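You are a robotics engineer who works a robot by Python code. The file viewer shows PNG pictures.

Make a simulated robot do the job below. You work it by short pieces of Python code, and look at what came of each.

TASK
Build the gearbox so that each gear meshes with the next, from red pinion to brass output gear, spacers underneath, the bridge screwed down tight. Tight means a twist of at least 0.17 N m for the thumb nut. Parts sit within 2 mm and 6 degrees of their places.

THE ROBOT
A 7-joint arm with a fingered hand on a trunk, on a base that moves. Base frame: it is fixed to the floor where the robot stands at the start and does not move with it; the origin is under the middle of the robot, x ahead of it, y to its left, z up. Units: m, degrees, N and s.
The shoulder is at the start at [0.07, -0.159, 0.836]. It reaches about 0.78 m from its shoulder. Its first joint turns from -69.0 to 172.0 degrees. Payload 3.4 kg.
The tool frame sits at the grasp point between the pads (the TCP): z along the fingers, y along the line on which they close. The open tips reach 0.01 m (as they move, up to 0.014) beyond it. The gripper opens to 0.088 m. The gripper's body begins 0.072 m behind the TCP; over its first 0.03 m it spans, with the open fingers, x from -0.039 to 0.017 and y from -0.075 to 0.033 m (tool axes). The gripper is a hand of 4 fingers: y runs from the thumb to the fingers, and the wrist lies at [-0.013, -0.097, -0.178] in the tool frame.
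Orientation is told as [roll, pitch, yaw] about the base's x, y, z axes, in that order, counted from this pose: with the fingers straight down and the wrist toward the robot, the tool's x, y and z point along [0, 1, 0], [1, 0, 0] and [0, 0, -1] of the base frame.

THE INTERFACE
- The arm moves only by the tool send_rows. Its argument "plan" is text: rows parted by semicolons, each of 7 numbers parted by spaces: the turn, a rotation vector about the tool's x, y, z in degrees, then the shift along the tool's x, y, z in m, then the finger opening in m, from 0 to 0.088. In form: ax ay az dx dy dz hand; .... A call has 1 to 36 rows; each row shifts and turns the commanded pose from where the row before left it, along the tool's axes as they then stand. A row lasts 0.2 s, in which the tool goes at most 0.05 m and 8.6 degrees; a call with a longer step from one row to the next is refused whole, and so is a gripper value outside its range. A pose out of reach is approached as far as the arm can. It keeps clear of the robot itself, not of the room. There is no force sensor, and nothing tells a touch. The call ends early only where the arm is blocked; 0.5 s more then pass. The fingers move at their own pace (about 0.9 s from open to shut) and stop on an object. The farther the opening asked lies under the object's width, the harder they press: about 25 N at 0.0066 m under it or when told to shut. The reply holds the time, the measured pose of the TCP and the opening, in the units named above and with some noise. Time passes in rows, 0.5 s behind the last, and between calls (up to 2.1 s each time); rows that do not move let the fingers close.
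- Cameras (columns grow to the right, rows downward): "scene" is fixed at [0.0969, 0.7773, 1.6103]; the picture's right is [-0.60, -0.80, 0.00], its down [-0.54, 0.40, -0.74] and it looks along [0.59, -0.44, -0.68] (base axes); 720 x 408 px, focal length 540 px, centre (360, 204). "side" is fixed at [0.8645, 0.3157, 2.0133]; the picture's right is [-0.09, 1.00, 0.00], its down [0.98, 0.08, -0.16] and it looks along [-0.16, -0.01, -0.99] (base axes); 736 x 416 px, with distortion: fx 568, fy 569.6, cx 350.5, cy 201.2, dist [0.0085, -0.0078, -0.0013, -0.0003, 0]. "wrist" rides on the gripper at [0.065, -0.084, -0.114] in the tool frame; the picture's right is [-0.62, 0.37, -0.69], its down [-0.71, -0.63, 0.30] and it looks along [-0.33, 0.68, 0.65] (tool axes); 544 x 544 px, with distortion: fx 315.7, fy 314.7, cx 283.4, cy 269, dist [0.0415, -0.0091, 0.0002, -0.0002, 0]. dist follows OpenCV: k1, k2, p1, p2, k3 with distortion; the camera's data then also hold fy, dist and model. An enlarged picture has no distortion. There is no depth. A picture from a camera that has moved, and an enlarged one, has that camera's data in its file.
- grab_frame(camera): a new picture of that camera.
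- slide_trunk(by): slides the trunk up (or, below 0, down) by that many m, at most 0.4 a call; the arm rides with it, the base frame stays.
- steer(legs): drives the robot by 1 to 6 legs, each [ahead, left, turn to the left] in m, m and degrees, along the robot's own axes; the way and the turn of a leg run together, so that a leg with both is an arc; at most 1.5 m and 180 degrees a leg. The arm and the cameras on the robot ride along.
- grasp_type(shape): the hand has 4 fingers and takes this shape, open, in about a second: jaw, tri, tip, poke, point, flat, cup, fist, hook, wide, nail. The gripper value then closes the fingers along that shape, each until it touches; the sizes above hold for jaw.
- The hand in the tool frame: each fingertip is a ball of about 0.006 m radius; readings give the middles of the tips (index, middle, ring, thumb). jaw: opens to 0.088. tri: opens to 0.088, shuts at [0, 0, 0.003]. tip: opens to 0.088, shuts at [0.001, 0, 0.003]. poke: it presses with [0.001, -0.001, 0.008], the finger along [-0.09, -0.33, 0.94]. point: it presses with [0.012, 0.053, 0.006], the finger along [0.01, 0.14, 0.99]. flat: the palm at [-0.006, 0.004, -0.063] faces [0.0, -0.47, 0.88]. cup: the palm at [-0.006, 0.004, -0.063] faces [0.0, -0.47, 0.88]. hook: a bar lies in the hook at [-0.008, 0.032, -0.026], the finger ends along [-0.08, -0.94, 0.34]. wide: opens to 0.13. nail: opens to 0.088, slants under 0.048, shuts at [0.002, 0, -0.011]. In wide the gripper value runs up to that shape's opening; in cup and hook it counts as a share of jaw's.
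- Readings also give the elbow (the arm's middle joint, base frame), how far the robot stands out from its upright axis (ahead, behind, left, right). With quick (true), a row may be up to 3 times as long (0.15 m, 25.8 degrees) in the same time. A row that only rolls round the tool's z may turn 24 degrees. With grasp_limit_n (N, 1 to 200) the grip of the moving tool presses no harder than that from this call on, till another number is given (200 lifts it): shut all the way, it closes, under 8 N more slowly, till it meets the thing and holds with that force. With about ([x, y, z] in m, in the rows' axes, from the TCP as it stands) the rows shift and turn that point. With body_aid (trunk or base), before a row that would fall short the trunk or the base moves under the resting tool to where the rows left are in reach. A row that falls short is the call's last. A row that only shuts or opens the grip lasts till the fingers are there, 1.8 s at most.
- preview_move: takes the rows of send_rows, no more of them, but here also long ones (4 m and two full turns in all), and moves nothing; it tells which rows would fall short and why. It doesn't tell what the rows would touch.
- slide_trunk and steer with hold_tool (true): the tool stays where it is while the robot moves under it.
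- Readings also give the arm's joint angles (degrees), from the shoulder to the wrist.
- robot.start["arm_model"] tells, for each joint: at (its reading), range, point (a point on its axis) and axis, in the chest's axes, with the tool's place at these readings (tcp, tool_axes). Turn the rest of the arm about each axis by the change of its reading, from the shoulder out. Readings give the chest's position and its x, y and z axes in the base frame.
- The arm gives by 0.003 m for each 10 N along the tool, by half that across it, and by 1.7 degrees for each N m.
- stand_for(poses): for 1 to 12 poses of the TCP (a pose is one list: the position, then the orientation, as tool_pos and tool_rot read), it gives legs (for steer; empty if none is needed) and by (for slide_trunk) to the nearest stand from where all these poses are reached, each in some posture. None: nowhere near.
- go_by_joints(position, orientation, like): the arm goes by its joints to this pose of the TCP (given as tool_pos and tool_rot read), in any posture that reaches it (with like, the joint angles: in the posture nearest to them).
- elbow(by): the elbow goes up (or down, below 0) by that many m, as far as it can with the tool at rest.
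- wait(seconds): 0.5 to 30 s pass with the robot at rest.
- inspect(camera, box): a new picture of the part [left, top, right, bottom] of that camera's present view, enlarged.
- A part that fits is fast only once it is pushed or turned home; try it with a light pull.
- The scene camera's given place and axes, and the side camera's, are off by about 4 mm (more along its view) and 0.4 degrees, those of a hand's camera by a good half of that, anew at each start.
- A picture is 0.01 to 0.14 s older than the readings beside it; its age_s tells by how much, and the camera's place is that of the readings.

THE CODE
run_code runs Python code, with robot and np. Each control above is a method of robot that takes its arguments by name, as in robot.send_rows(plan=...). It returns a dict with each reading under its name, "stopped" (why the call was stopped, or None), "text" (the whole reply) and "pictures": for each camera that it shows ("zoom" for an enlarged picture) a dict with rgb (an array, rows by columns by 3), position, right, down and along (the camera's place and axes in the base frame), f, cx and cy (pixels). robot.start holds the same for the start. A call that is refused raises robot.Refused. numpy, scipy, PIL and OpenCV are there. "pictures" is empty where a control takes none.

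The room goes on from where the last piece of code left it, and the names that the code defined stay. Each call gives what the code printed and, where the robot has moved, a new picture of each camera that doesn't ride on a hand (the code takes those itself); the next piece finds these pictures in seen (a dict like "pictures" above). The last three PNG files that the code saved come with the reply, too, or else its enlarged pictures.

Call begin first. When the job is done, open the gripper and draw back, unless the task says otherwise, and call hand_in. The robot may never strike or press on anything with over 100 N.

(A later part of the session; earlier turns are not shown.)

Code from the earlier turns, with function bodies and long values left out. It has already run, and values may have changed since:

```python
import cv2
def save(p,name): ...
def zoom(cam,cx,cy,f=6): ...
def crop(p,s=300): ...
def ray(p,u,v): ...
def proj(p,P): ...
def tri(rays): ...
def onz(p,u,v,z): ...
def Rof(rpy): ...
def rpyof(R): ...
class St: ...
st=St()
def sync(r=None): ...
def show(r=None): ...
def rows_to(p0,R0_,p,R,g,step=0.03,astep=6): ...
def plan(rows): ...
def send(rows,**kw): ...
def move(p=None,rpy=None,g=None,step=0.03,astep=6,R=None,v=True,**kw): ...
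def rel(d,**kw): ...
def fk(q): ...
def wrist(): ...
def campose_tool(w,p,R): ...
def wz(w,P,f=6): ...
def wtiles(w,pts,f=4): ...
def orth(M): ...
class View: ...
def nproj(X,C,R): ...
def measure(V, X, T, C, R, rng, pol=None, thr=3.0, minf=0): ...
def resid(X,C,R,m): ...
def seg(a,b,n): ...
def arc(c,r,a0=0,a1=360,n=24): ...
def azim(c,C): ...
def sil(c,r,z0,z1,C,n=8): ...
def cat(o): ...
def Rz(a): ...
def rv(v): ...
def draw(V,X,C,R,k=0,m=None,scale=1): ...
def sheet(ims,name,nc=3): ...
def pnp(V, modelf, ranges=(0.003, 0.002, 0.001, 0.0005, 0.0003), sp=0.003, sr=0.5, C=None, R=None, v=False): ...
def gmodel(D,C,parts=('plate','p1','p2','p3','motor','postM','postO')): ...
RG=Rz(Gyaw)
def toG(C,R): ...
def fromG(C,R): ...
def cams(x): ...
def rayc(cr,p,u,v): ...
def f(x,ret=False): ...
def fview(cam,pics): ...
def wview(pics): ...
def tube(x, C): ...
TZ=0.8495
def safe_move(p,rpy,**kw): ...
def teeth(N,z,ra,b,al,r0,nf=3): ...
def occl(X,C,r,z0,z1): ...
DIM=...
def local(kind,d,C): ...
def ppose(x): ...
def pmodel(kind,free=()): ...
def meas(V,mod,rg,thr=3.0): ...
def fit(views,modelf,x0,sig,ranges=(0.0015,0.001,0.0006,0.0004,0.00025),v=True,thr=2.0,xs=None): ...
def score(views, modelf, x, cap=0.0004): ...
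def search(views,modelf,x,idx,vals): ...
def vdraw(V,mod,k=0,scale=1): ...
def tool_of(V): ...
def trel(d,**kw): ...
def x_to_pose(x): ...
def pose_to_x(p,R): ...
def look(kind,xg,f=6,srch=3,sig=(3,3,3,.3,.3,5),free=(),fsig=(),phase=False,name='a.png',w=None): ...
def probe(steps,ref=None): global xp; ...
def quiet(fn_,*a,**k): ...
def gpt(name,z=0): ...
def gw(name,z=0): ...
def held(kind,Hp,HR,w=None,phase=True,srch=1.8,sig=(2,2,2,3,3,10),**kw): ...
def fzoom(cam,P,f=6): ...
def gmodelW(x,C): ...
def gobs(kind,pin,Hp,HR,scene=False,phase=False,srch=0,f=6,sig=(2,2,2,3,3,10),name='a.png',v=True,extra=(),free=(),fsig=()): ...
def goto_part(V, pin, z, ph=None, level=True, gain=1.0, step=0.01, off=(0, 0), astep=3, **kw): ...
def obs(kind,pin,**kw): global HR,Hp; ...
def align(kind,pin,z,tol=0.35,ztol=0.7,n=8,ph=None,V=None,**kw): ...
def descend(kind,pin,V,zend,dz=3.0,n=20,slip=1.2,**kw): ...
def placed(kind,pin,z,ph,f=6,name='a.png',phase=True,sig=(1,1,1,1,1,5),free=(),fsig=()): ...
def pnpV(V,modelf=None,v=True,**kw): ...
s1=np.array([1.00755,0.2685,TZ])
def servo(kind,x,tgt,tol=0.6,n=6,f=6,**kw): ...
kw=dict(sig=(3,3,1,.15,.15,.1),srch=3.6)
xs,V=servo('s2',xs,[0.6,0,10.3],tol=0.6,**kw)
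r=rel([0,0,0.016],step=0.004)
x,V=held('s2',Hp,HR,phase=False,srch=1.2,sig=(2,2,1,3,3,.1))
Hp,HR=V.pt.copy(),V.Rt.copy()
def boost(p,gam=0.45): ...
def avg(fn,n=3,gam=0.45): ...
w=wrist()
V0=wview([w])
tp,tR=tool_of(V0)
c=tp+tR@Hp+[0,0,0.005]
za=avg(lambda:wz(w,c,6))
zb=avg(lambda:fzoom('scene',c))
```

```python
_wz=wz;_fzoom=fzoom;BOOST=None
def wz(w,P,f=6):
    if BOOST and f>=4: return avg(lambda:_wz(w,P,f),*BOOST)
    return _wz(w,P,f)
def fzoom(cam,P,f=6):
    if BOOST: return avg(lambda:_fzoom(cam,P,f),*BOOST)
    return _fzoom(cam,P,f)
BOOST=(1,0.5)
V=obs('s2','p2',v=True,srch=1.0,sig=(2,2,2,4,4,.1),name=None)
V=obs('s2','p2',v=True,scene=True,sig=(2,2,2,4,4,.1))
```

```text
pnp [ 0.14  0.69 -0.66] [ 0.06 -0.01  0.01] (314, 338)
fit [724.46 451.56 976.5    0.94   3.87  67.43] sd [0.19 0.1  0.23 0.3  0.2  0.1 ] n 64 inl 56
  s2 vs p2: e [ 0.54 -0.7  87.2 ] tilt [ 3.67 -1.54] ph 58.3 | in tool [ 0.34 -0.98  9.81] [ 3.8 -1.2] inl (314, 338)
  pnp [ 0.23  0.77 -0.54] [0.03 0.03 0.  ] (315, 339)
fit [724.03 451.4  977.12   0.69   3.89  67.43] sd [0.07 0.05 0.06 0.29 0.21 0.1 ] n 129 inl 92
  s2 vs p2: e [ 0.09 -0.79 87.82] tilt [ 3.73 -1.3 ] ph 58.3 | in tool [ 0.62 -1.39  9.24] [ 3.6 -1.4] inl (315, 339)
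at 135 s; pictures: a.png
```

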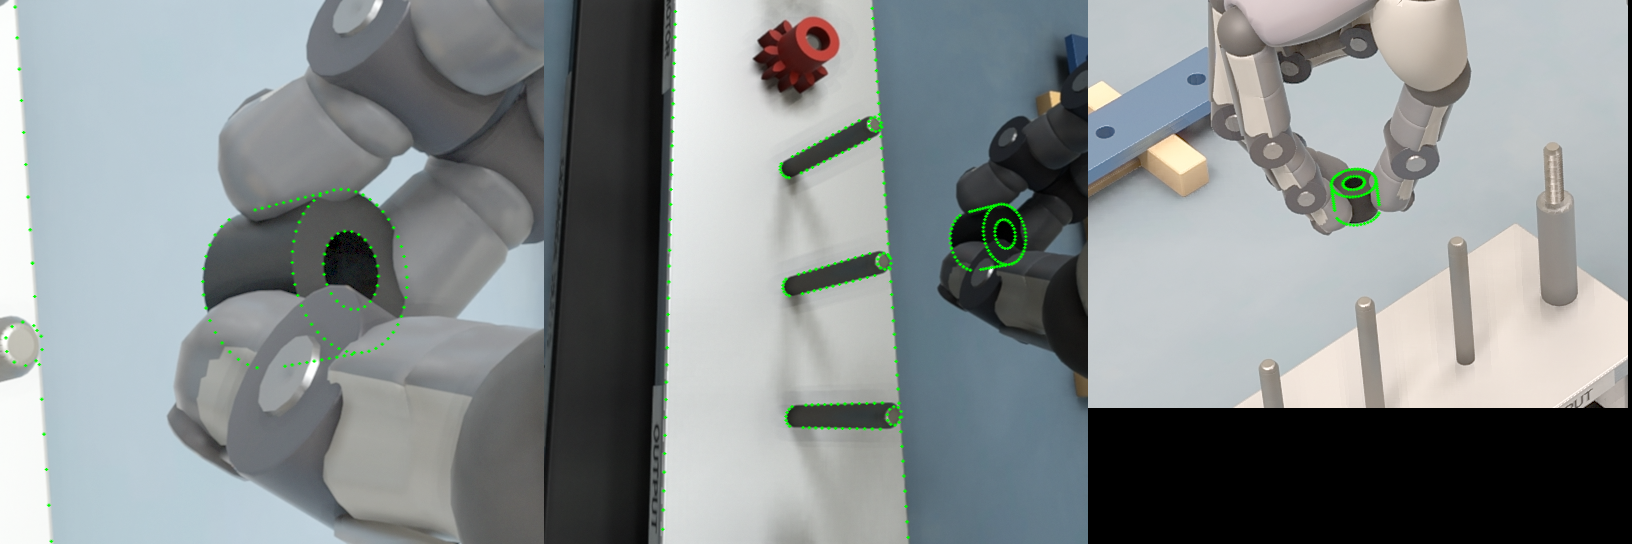

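```python
kw=dict(scene=True,sig=(1,1,1,2,2,.1))
goto_part(V,'p2',62);V=obs('s2','p2',name=None,**kw)
goto_part(V,'p2',55);V=obs('s2','p2',name=None,**kw)
V,ok=align('s2','p2',53.5,V=V,**kw)
Hfree=Hp.copy()
if ok:
    rel([0,0,-0.0035],v=False);V=obs('s2','p2',**kw);show()
```

```text
s2 vs p2: e [ 0.38 -0.16 62.76] tilt [-0.43 -1.02] ph 58.5 | in tool [ 0.3  -1.19  9.75] [ 3.8 -0.4] inl (301, 328)
  s2 vs p2: e [-0.6  -0.6  56.18] tilt [-0.38  0.16] ph 58.6 | in tool [ 0.58 -1.59  9.21] [ 3.7 -0.5] inl (298, 318)
  s2 vs p2: e [ 0.12 -0.35 52.56] tilt [-0.38  0.13] ph 58.6 | in tool [ 0.54 -1.54  9.27] [ 3.7 -0.5] inl (290, 306)
  s2 vs p2: e [ 0.51  0.15 53.43] tilt [-0.42  0.16] ph 58.6 | in tool [ 0.5  -1.52  9.33] [ 3.7 -0.5] inl (298, 307)
  s2 vs p2: e [-0.96  0.09 54.29] tilt [-0.47  0.21] ph 58.6 | in tool [ 0.56 -1.58  9.23] [ 3.7 -0.5] inl (289, 304)
  s2 vs p2: e [-0.67  0.3  54.06] tilt [-0.45  0.15] ph 58.6 | in tool [ 0.54 -1.56  9.26] [ 3.7 -0.5] inl (294, 306)
  s2 vs p2: e [ 0.15  0.1  52.79] tilt [-0.83  0.19] ph 58.6 | in tool [ 0.92 -2.02  8.85] [ 3.4 -0.3] inl (290, 307)
  s2 vs p2: e [-0.3   0.05 54.31] tilt [-2.59  0.74] ph 58.6 | in tool [ 0.94 -2.14  8.85] [0.9 1. ] inl (296, 309)
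  s2 vs p2: e [-0.41  0.06 53.95] tilt [0.5  0.54] ph 58.6 | in tool [ 0.89 -1.96  8.56] [0.9 0.3] inl (300, 312)
  s2 vs p2: e [ 0.32 -0.5  52.99] tilt [0.27 0.01] ph 58.6 | in tool [ 0.93 -1.97  8.54] [1.  0.4] inl (295, 314)
at 142 s; pictures: scene, side, a.png
```

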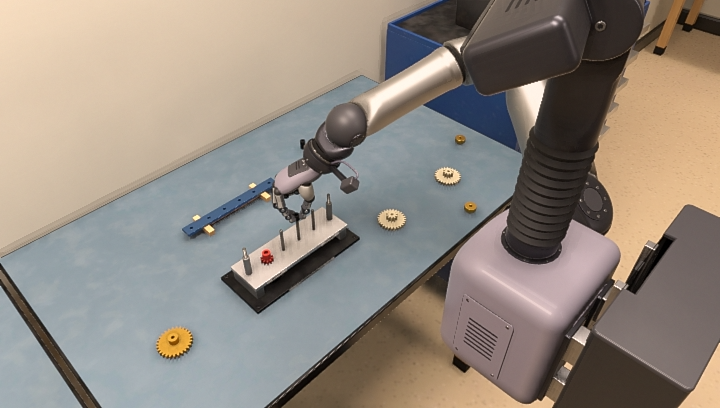

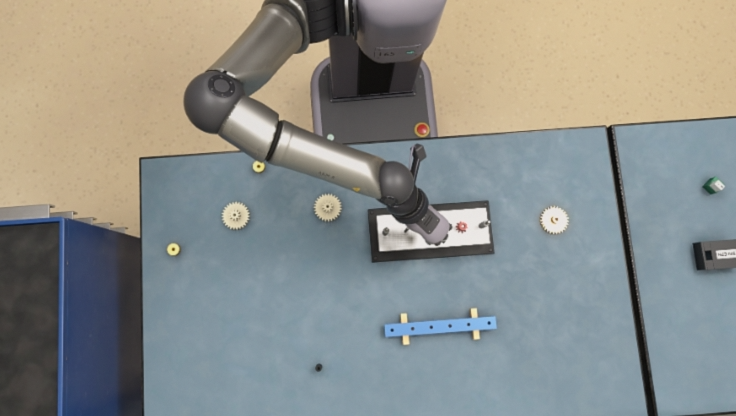

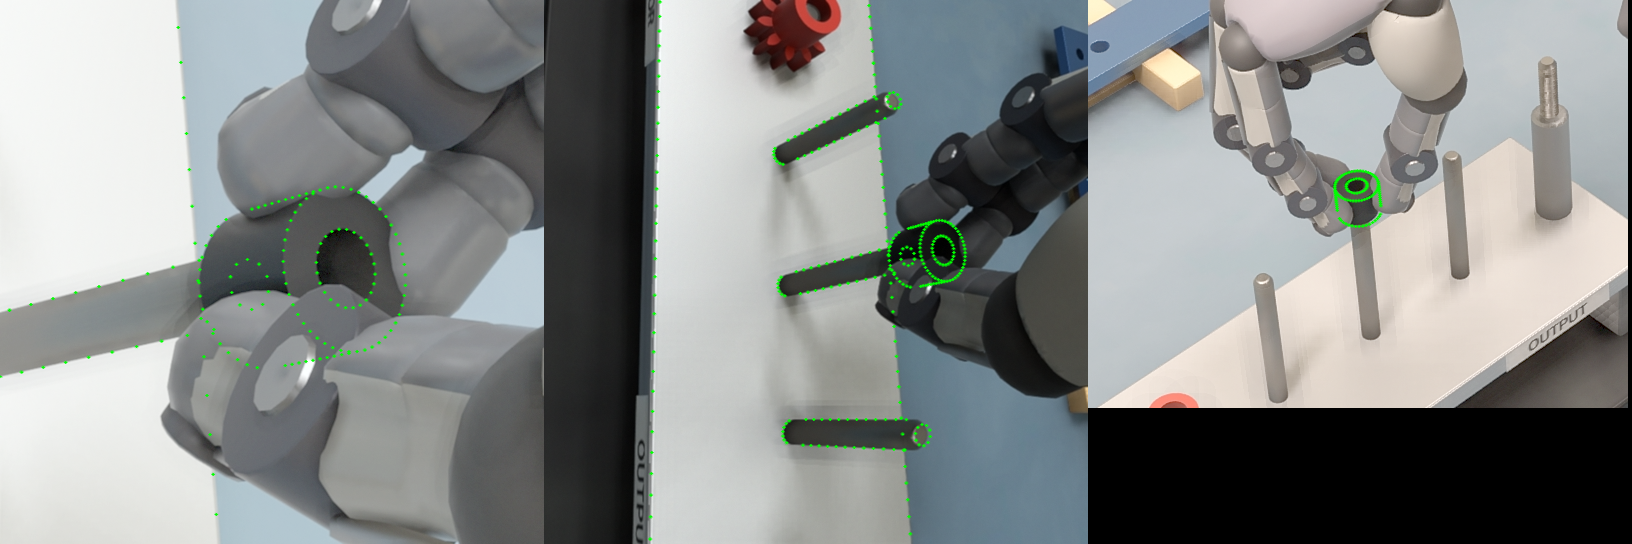

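```python
Hfree=Hp.copy()
rel(RG@np.array([-0.25,0.35,-3.0])/1000,v=False,step=0.002);V=obs('s2','p2',**kw);show();print(st.r['fingertips'])
```

```text
s2 vs p2: e [ 0.48 -0.15 52.28] tilt [1.53 0.6 ] ph 58.6 | in tool [ 1.13 -2.37  7.7 ] [ 1.6 -0.9] inl (294, 307)
t 142.6 pos [0.7256, 0.4537, 0.9493] rot [-0.7, 0.6, 58.3] gap 0.0049 | cmd [0.7246 0.454  0.9491] [-0.8  0.4 58.1] | q [125.3, 35.3, 59.2, 115.9, -87.9, -38.6, 32.9] elb [0.606, 0.0993, 1.2131] stop None
[[0.0068, 0.0061, 0.0034], [-0.0074, 0.0061, 0.0018], [-0.0208, -0.0046, -0.0551], [-0.0002, -0.0108, 0.0026]]
at 143 s; pictures: scene, side, a.png
```

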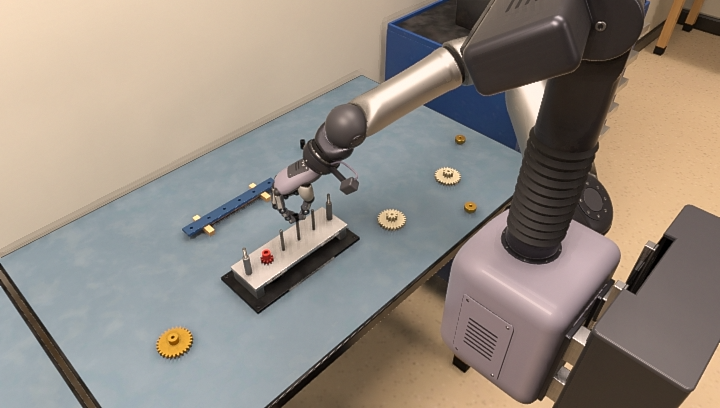

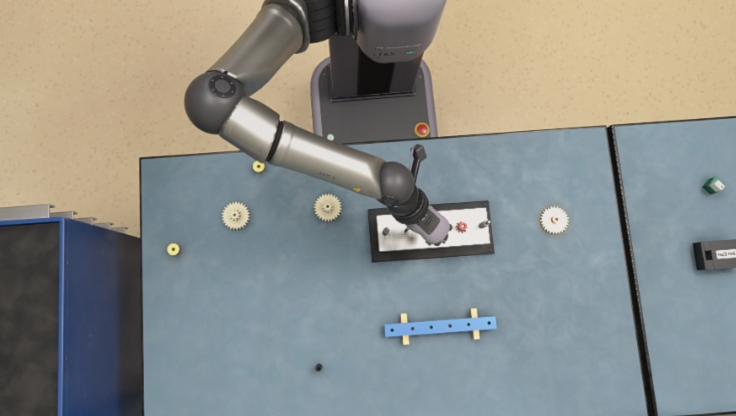

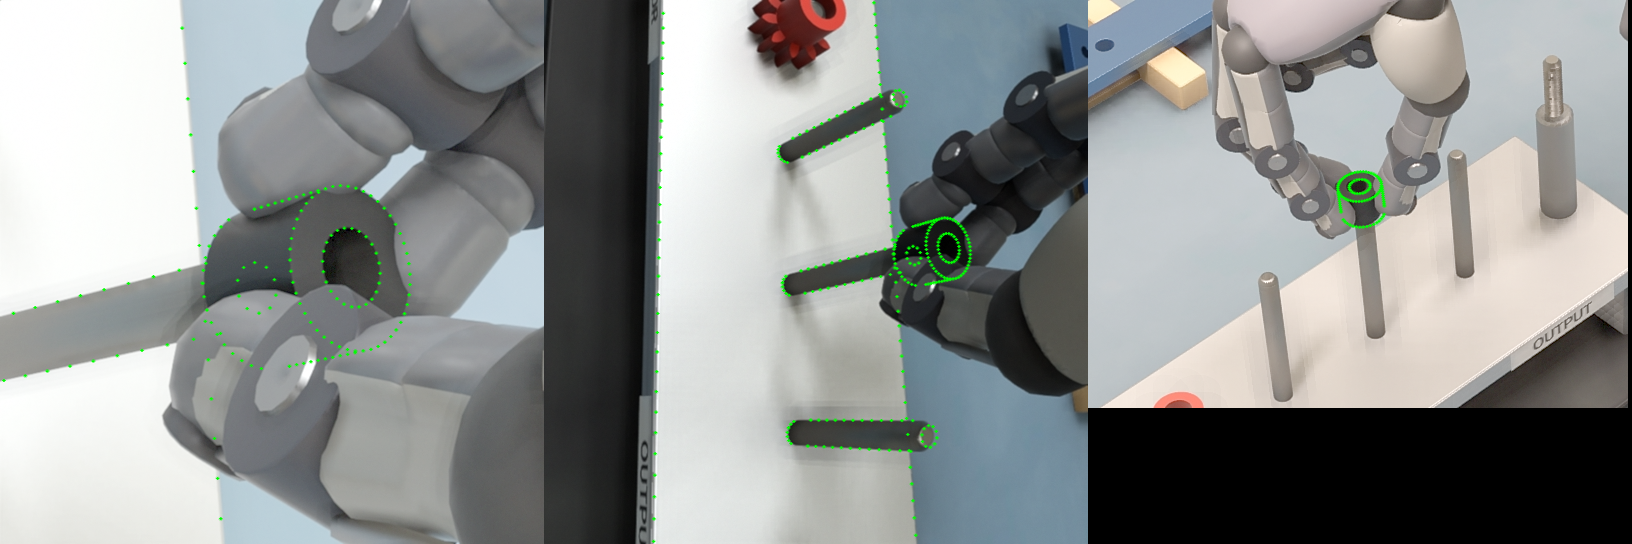

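```python
rel(RG@np.array([-0.9,0.2,0.3])/1000,v=False,step=0.0005);V=obs('s2','p2',**kw);show();print((V.tp-st.p)*1000)
```

```text
s2 vs p2: e [-0.59 -0.08 50.1 ] tilt [0.74 2.14] ph 58.6 | in tool [ 0.56 -2.16  8.49] [-0.  -1.5] inl (292, 310)
t 143.3 pos [0.723, 0.454, 0.9479] rot [-0.7, 0.7, 58.3] gap 0.0051 | cmd [0.7237 0.454  0.9494] [-0.8  0.4 58.1] | q [125.3, 35.2, 59.1, 116.3, -88.2, -38.5, 33.4] elb [0.606, 0.0993, 1.2131] stop None
[ 1.0895 -0.3708 -1.5574]
at 143 s; pictures: scene, side, a.png
```

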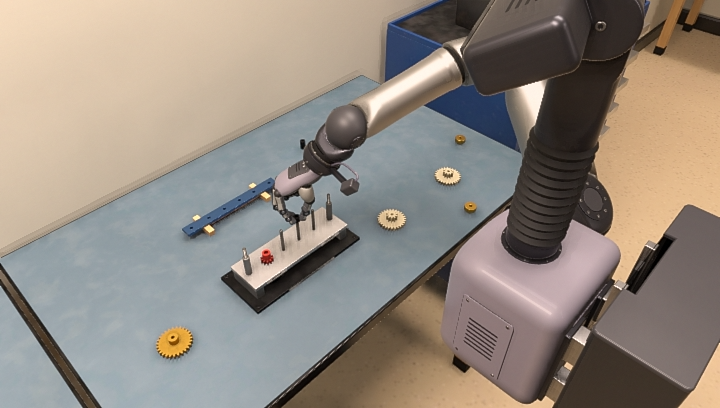

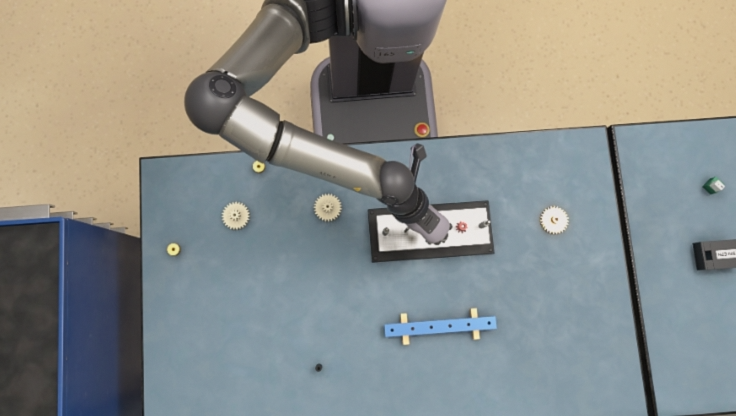

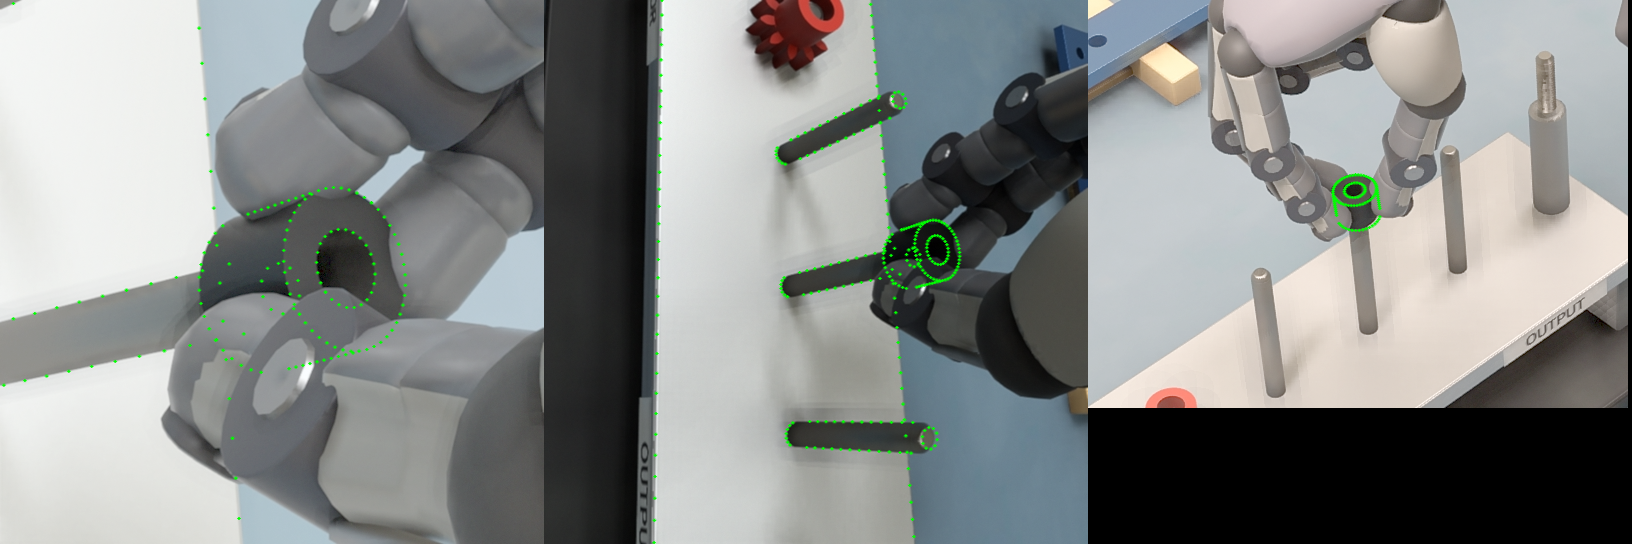

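```python
kw=dict(sig=(1,1,1,2,2,.1))
V=obs('s2','p2',**kw);Hfree=Hp.copy()
V=descend('s2','p2',V,38,dz=3,**kw);show()
```

```text
s2 vs p2: e [-0.27 -0.   49.7 ] tilt [0.89 2.21] ph 58.6 | in tool [ 0.38 -1.89  8.88] [ 0.  -1.6] inl (291, 309)
  s2 vs p2: e [-0.14 -0.03 47.16] tilt [4.74 2.35] ph 58.6 | in tool [ 0.14 -1.76  9.  ] [ 2.9 -4.3] inl (287, 300)
     cmd-act z 0.98 slip [-0.24  0.13  0.12]
  s2 vs p2: e [-0.11 -0.11 44.95] tilt [4.53 0.87] ph 58.6 | in tool [ 0.28 -1.39  9.19] [ 3.7 -3. ] inl (283, 301)
     cmd-act z -0.0 slip [-0.11  0.5   0.31]
  s2 vs p2: e [-0.14  0.05 40.84] tilt [ 2.43 -0.44] ph 58.6 | in tool [ 0.49 -1.84  9.28] [ 2.7 -0.3] inl (272, 305)
     cmd-act z 1.03 slip [0.11 0.05 0.4 ]
  s2 vs p2: e [ 0.08 -0.1  37.52] tilt [ 0.21 -0.17] ph 58.6 | in tool [ 0.53 -1.98  9.15] [1.  0.7] inl (265, 289)
     cmd-act z 1.63 slip [ 0.15 -0.09  0.28]
t 146.8 pos [0.725, 0.4535, 0.935] rot [-0.7, 0.7, 58.3] gap 0.0042 | cmd [0.7246 0.4545 0.9376] [-0.8  0.4 58.1] | q [123.5, 35.1, 58.7, 116.4, -91.1, -37.7, 34.8] elb [0.6062, 0.0981, 1.2052] stop None
at 147 s; pictures: scene, side, a.png
```

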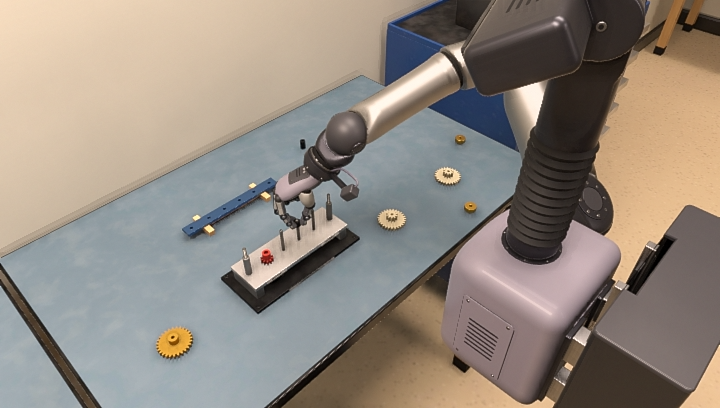

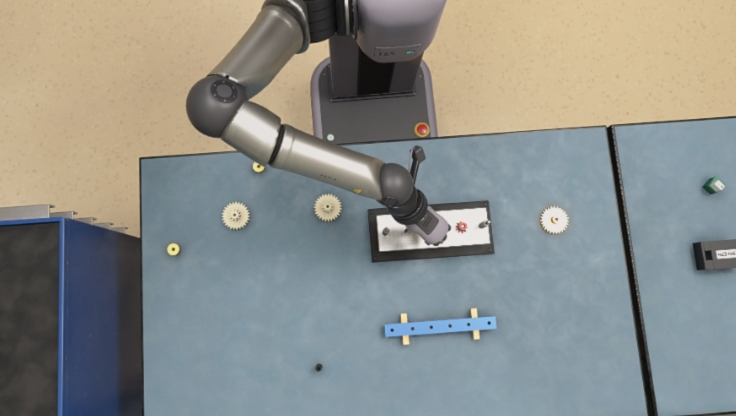

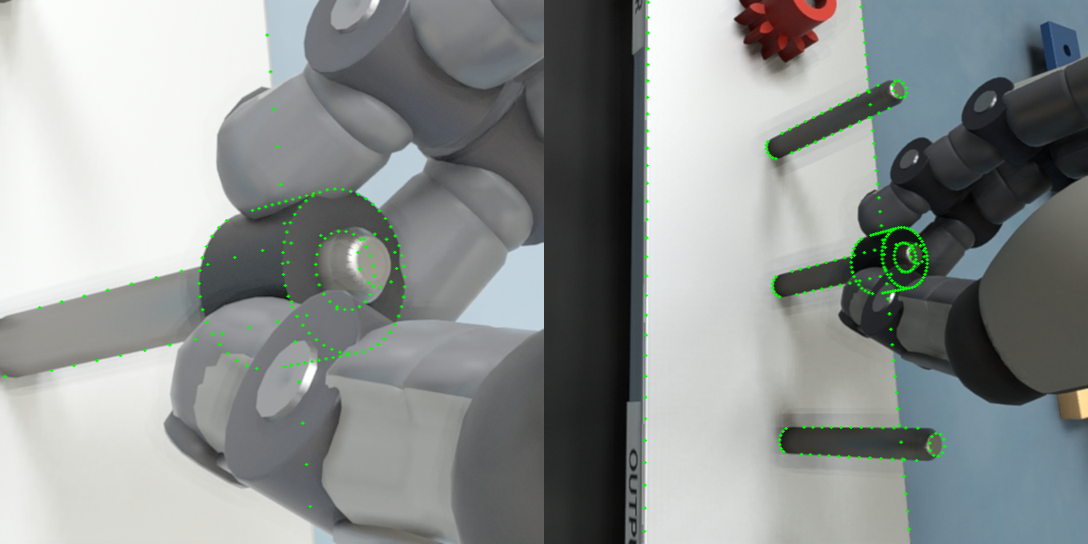

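```python
V=descend('s2','p2',V,2.5,dz=4,**kw);show()
zs=_fzoom('scene',gw('p2',25));save(zs,'b.png')
```

```text
s2 vs p2: e [-0.07  0.12 33.94] tilt [ 1.03 -0.11] ph 58.6 | in tool [ 0.4  -2.24  9.14] [1.4 0.4] inl (261, 292)
     cmd-act z 1.24 slip [ 0.02 -0.36  0.27]
  s2 vs p2: e [-0.07  0.2  29.06] tilt [ 1.44 -3.46] ph 58.6 | in tool [ 0.48 -1.82  9.36] [3.9 2.7] inl (260, 284)
     cmd-act z 1.89 slip [0.1  0.07 0.49]
  s2 vs p2: e [-0.12  0.16 25.19] tilt [-0.14 -4.  ] ph 58.7 | in tool [ 0.73 -1.89  8.95] [3.2 3.9] inl (242, 266)
     cmd-act z 2.15 slip [0.35 0.   0.08]
  s2 vs p2: e [-0.5   0.02 21.19] tilt [ 1.62 -3.26] ph 58.6 | in tool [ 0.76 -1.96  8.95] [4.1 2.1] inl (241, 269)
     cmd-act z 2.15 slip [ 0.38 -0.07  0.07]
  s2 vs p2: e [-0.03  0.12 18.01] tilt [ 0.61 -0.38] ph 58.6 | in tool [ 0.48 -2.03  9.06] [1.4 0.6] inl (235, 259)
     cmd-act z 1.23 slip [ 0.1  -0.14  0.19]
  s2 vs p2: e [-0.12 -0.07 13.54] tilt [0.59 1.4 ] ph 58.7 | in tool [ 0.48 -1.96  9.02] [ 0.3 -0.7] inl (233, 253)
     cmd-act z 1.74 slip [ 0.1  -0.07  0.14]
  s2 vs p2: e [ 0.13  0.07 10.37] tilt [0.08 0.01] ph 58.6 | in tool [ 0.5  -1.67  9.27] [0.8 0.7] inl (231, 250)
     cmd-act z 0.65 slip [0.12 0.22 0.4 ]
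  s2 vs p2: e [0.01 0.22 5.02] tilt [ 0.09 -0.01] ph 58.6 | in tool [ 0.13 -1.31  9.58] [0.9 0.7] inl (216, 250)
     cmd-act z 1.7 slip [-0.25  0.58  0.71]
  s2 vs p2: e [0.21 0.14 3.1 ] tilt [-0.02 -0.1 ] ph 58.7 | in tool [ 0.29 -1.56  9.38] [0.7 0.8] inl (224, 242)
     cmd-act z 1.3 slip [-0.09  0.33  0.5 ]
  s2 vs p2: e [0.07 0.12 3.13] tilt [-0.02 -0.26] ph 58.7 | in tool [ 0.45 -1.79  9.14] [0.9 0.9] inl (221, 239)
     cmd-act z 0.91 slip [0.07 0.1  0.27]
  s2 vs p2: e [0.35 0.21 2.68] tilt [-0.03 -0.29] ph 58.7 | in tool [ 0.26 -1.57  9.48] [0.9 0.9] inl (221, 241)
     cmd-act z 0.39 slip [-0.12  0.32  0.6 ]
t 156.0 pos [0.7249, 0.4535, 0.9027] rot [-0.7, 0.7, 58.3] gap 0.0041 | cmd [0.7245 0.4545 0.9018] [-0.8  0.4 58.1] | q [120.6, 33.6, 55.4, 116.8, -99.1, -34.1, 40.6] elb [0.6139, 0.1057, 1.1981] stop None
at 156 s; pictures: scene, side, a.png, b.png
```

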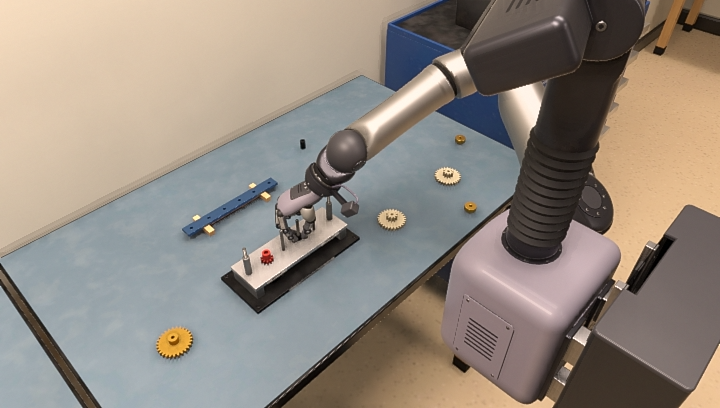

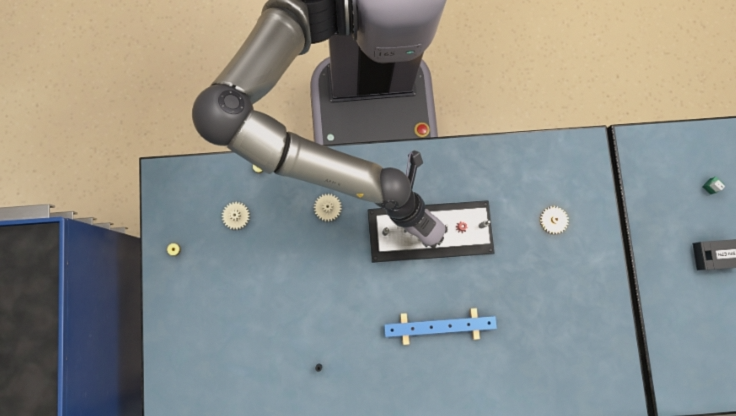

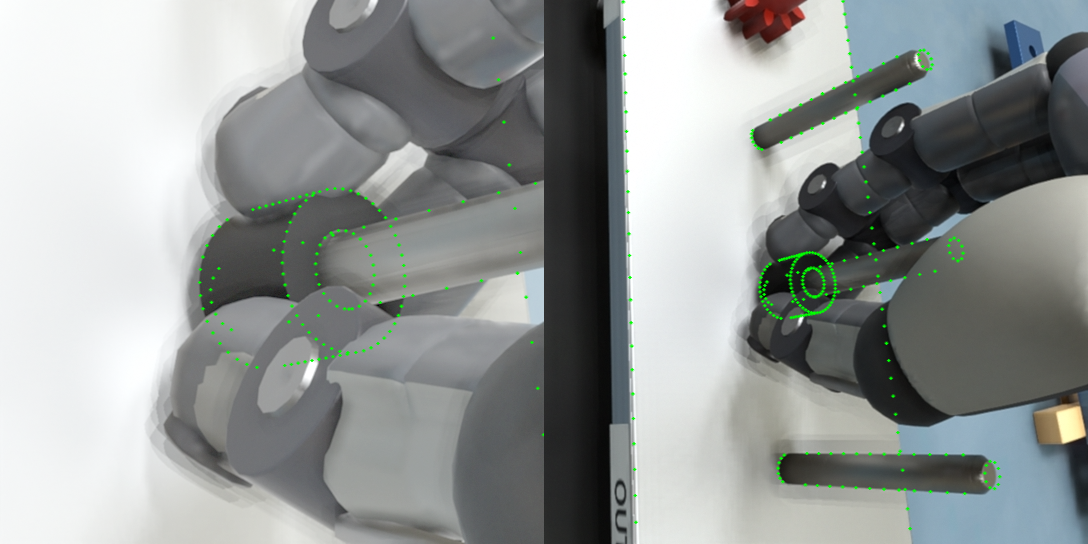

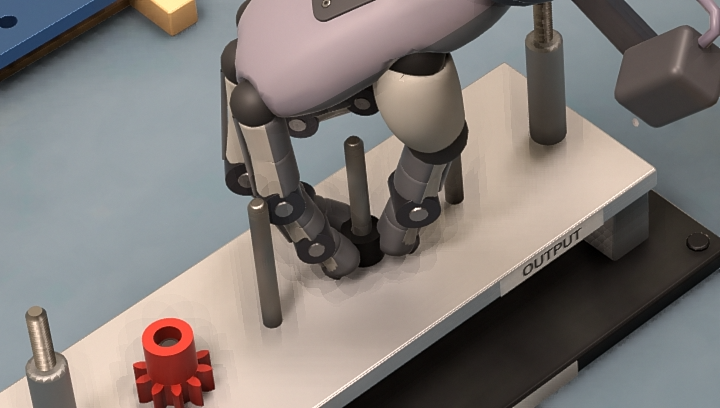

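```python
move(g=0.022,v=False);robot.wait(seconds=0.5)
rel([0,0,0.075],step=0.008)
V=placed('s2','p2',0,0,phase=False,name='b.png')
move(st.p+[0,0,0.03],g=0.028,v=False)
safe_move(s1+[0,0,0.15],[0,0,9.13],step=0.025,astep=5)
move(s1+[0,0,0.045],step=0.015);robot.wait(seconds=0.5)
kw=dict(sig=(3,3,1,.15,.15,.1),srch=4.2)
xs,V=look('s1',np.r_[s1*1000,0,0,0],**kw)
```

```text
t 160.3 pos [0.725, 0.4527, 0.9754] rot [-0.7, 0.7, 58.3] gap 0.0228 | cmd [0.7245 0.4545 0.9768] [-0.8  0.4 58.1] | q [127.7, 35.8, 61.5, 114.9, -82.3, -41.6, 29.4] elb [0.5961, 0.0981, 1.2195] stop None
  placed s2 on p2: e [ 0.18  0.01 -0.02] tilt [-0.12  0.1 ] ph -0.0 (302, 322) n 86
t 165.2 pos [1.0072, 0.2691, 0.9996] rot [-0.1, -0.1, 9.3] gap 0.0285 | cmd [1.0076 0.2685 0.9995] [0.  0.  9.1] | q [113.2, 27.1, 56.9, 48.8, -72.2, -52.5, 19.9] elb [0.6345, 0.1414, 1.1744] stop None
t 167.4 pos [1.0081, 0.2698, 0.8932] rot [-0.1, -0.1, 9.3] gap 0.0285 | cmd [1.0076 0.2685 0.8945] [0.  0.  9.1] | q [105.1, 27.9, 52.2, 52.9, -76.0, -40.3, 26.0] elb [0.6495, 0.1374, 1.1359] stop None
fit [1008.39  266.87  849.37   -0.03    0.03    0.  ] sd [0.09 0.05 0.15 0.07 0.08 0.1 ] n 105 inl 105
in tool mm [-0.71 -0.62 43.84] axis [-0.04 -0.19]
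at 168 s; pictures: scene, side, b.png, a.png
```

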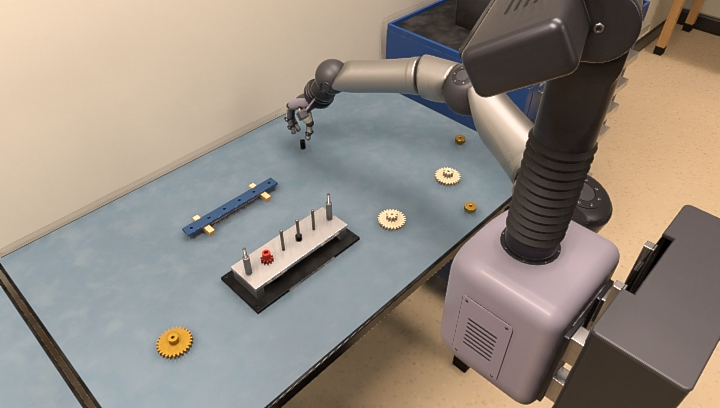

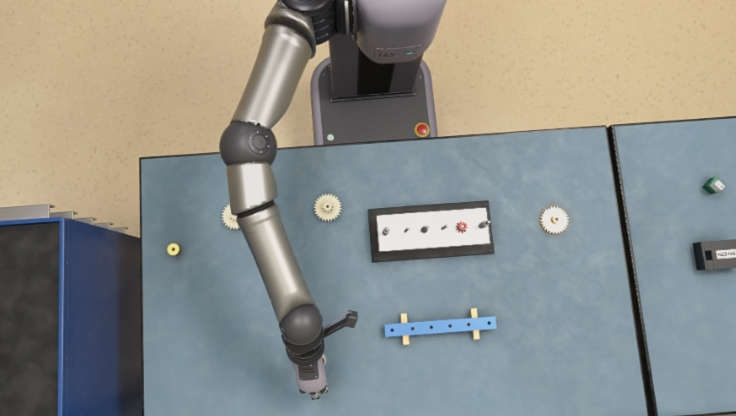

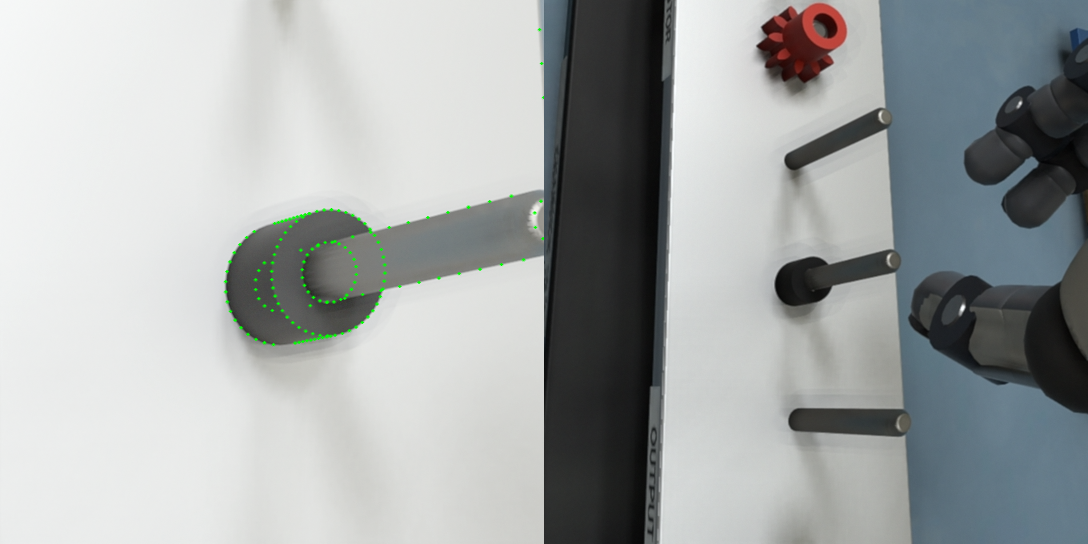

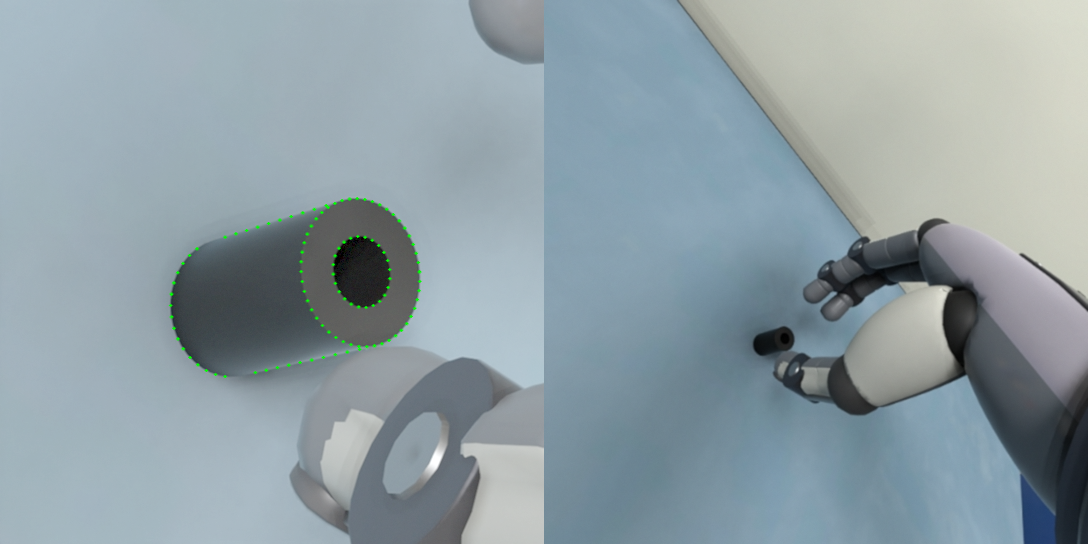

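```python
kw=dict(sig=(3,3,1,.15,.15,.1),srch=3.6)
xs,V=servo('s1',xs,[0.6,0,31],tol=1.0,**kw)
xs,V=servo('s1',xs,[0.6,0,14],tol=0.6,**kw)
Hp,HR=V.pt.copy(),V.Rt.copy()
r=move(g=0.0,grasp_limit_n=6);r=robot.wait(seconds=1);print(r['finger_gap'],r['fingertips'])
x,V=held('s1',Hp,HR,phase=False,srch=2.4,sig=(2,2,1,3,3,.1),name='b.png');Hp,HR=V.pt.copy(),V.Rt.copy()
r=rel([0,0,0.016],step=0.004);print(r['fingertips'])
x,V=held('s1',Hp,HR,phase=False,srch=1.2,sig=(2,2,1,3,3,.1));Hp,HR=V.pt.copy(),V.Rt.copy()
```

```text
servo err [-1.29 -0.68 12.76] x [1008.34  266.88  849.45   -0.03    0.04    0.  ] read z 0.8932
  servo err [ 0.96 -0.8   0.61] x [1007.    267.84  850.93   -0.09    0.01   -0.  ] read z 0.8814
  servo err [ 0.94 -0.74 17.7 ] x [1007.06  267.83  850.85   -0.09    0.01   -0.  ] read z 0.8814
  servo err [ 0.26  1.18 -0.63] x [1007.05  268.67  849.97   -0.08    0.02   -0.  ] read z 0.8636
  servo err [-0.    0.31 -0.19] x [1008.16  268.38  850.21   -0.06    0.02   -0.  ] read z 0.8644
t 172.7 pos [1.0061, 0.268, 0.8646] rot [0.0, -0.1, 9.3] gap 0.005 | cmd [1.0071 0.2683 0.8645] [0.  0.  9.1] | q [102.3, 27.8, 52.0, 52.7, -77.6, -37.6, 27.2] elb [0.6456, 0.1371, 1.1163] stop None
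0.0047 [[0.0079, 0.0037, 0.0026], [-0.0082, 0.0094, 0.003], [-0.0211, -0.0051, -0.0553], [0.0002, -0.0094, 0.0019]]
fit [1007.71  266.17  850.6    -0.05    2.38    0.02] sd [0.14 0.07 0.15 0.13 0.17 0.1 ] n 79 inl 71
in tool mm [-1.68 -0.54 13.5 ] axis [ 0.29 -2.53]
t 175.1 pos [1.0067, 0.2683, 0.8809] rot [0.0, -0.1, 9.3] gap 0.0047 | cmd [1.0071 0.2683 0.8805] [0.  0.  9.1] | q [104.0, 28.0, 52.2, 52.9, -76.6, -39.3, 26.4] elb [0.6476, 0.1376, 1.1255] stop None
[[0.0079, 0.0037, 0.0026], [-0.0082, 0.0094, 0.003], [-0.0208, -0.004, -0.0546], [0.0002, -0.0094, 0.0019]]
fit [1007.97  266.29  868.     -0.18    2.33    0.04] sd [0.14 0.07 0.15 0.11 0.16 0.1 ] n 79 inl 73
in tool mm [-1.67 -0.5  13.5 ] axis [ 0.25 -2.49]
at 175 s; pictures: scene, side, b.png, a.png
```

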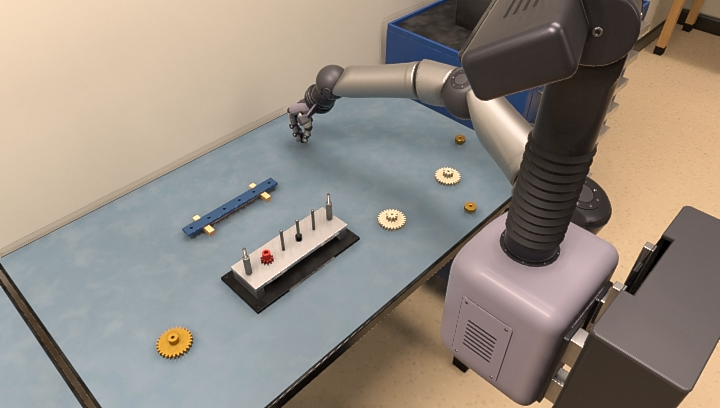

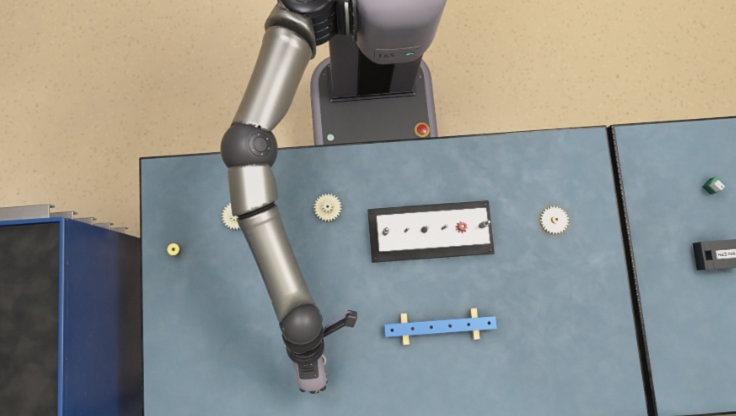

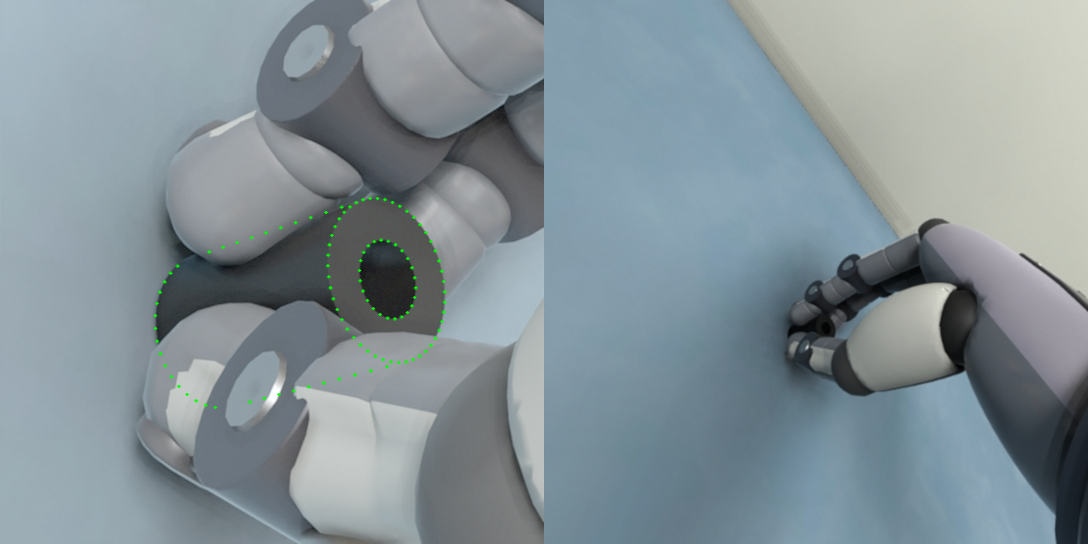

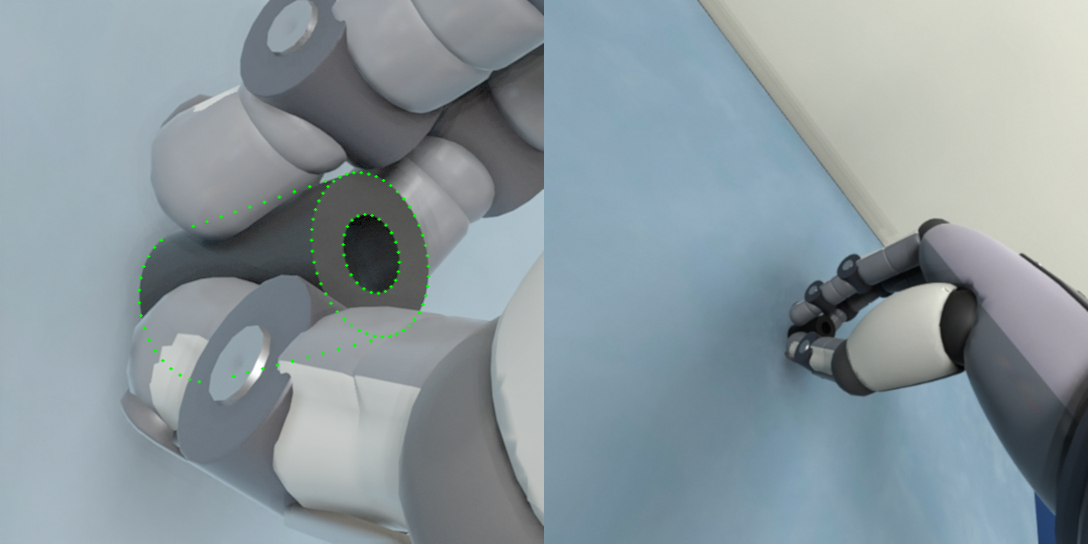

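```python
rel([0,0,0.13],step=0.015,v=False)
safe_move(gw('p3',110),[0,0,45],step=0.02,astep=4);robot.wait(seconds=0.5)
kw=dict(sig=(1,1,1,2,2,.1))
V=obs('s1','p3',v=True,srch=1.0,name=None,**kw)
goto_part(V,'p3',62);V=obs('s1','p3',name=None,**kw)
goto_part(V,'p3',56);V=obs('s1','p3',name=None,**kw)
V2=gobs('s1','p3',Hp,HR,scene=True,**kw)
```

```text
t 181.8 pos [0.7313, 0.4149, 0.9984] rot [0.2, 0.3, 44.8] gap 0.005 | cmd [0.7297 0.4156 0.9993] [ 0.  0. 45.] | q [136.8, 40.7, 56.9, 119.2, -83.7, -45.1, 41.9] elb [0.5702, 0.069, 1.2373] stop None
  pnp [-0.62 -0.   -1.53] [ 0.05 -0.01  0.05] (311, 328)
fit [733.49 412.97 983.93  -2.97  -0.16  35.51] sd [0.16 0.06 0.16 0.16 0.13 0.1 ] n 75 inl 66
  s1 vs p3: e [ 3.34 -3.23 94.63] tilt [0.31 2.96] ph 26.4 | in tool [-2.13 -0.3  13.51] [-2.3 -1.9] inl (311, 328)
  s1 vs p3: e [-1.82  0.51 62.22] tilt [0.03 0.27] ph 26.5 | in tool [-2.38 -0.2  13.49] [-2.3 -2.3] inl (304, 315)
  s1 vs p3: e [ 0.04 -0.48 57.2 ] tilt [0.25 0.32] ph 26.5 | in tool [-2.32 -0.36 13.41] [-2.3 -2.5] inl (299, 315)
  pnp [ 0.91 -0.04 -1.22] [ 0.08 -0.05  0.02] (299, 314)
fit [729.36 415.   946.97  -0.55   0.15  35.58] sd [0.07 0.05 0.06 0.15 0.12 0.1 ] n 141 inl 103
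  s1 vs p3: e [-0.42 -0.58 57.67] tilt [0.24 0.52] ph 26.5 | in tool [-2.12 -0.77 12.91] [-2.5 -2.6] inl (299, 314)
at 184 s; pictures: scene, side, a.png
```

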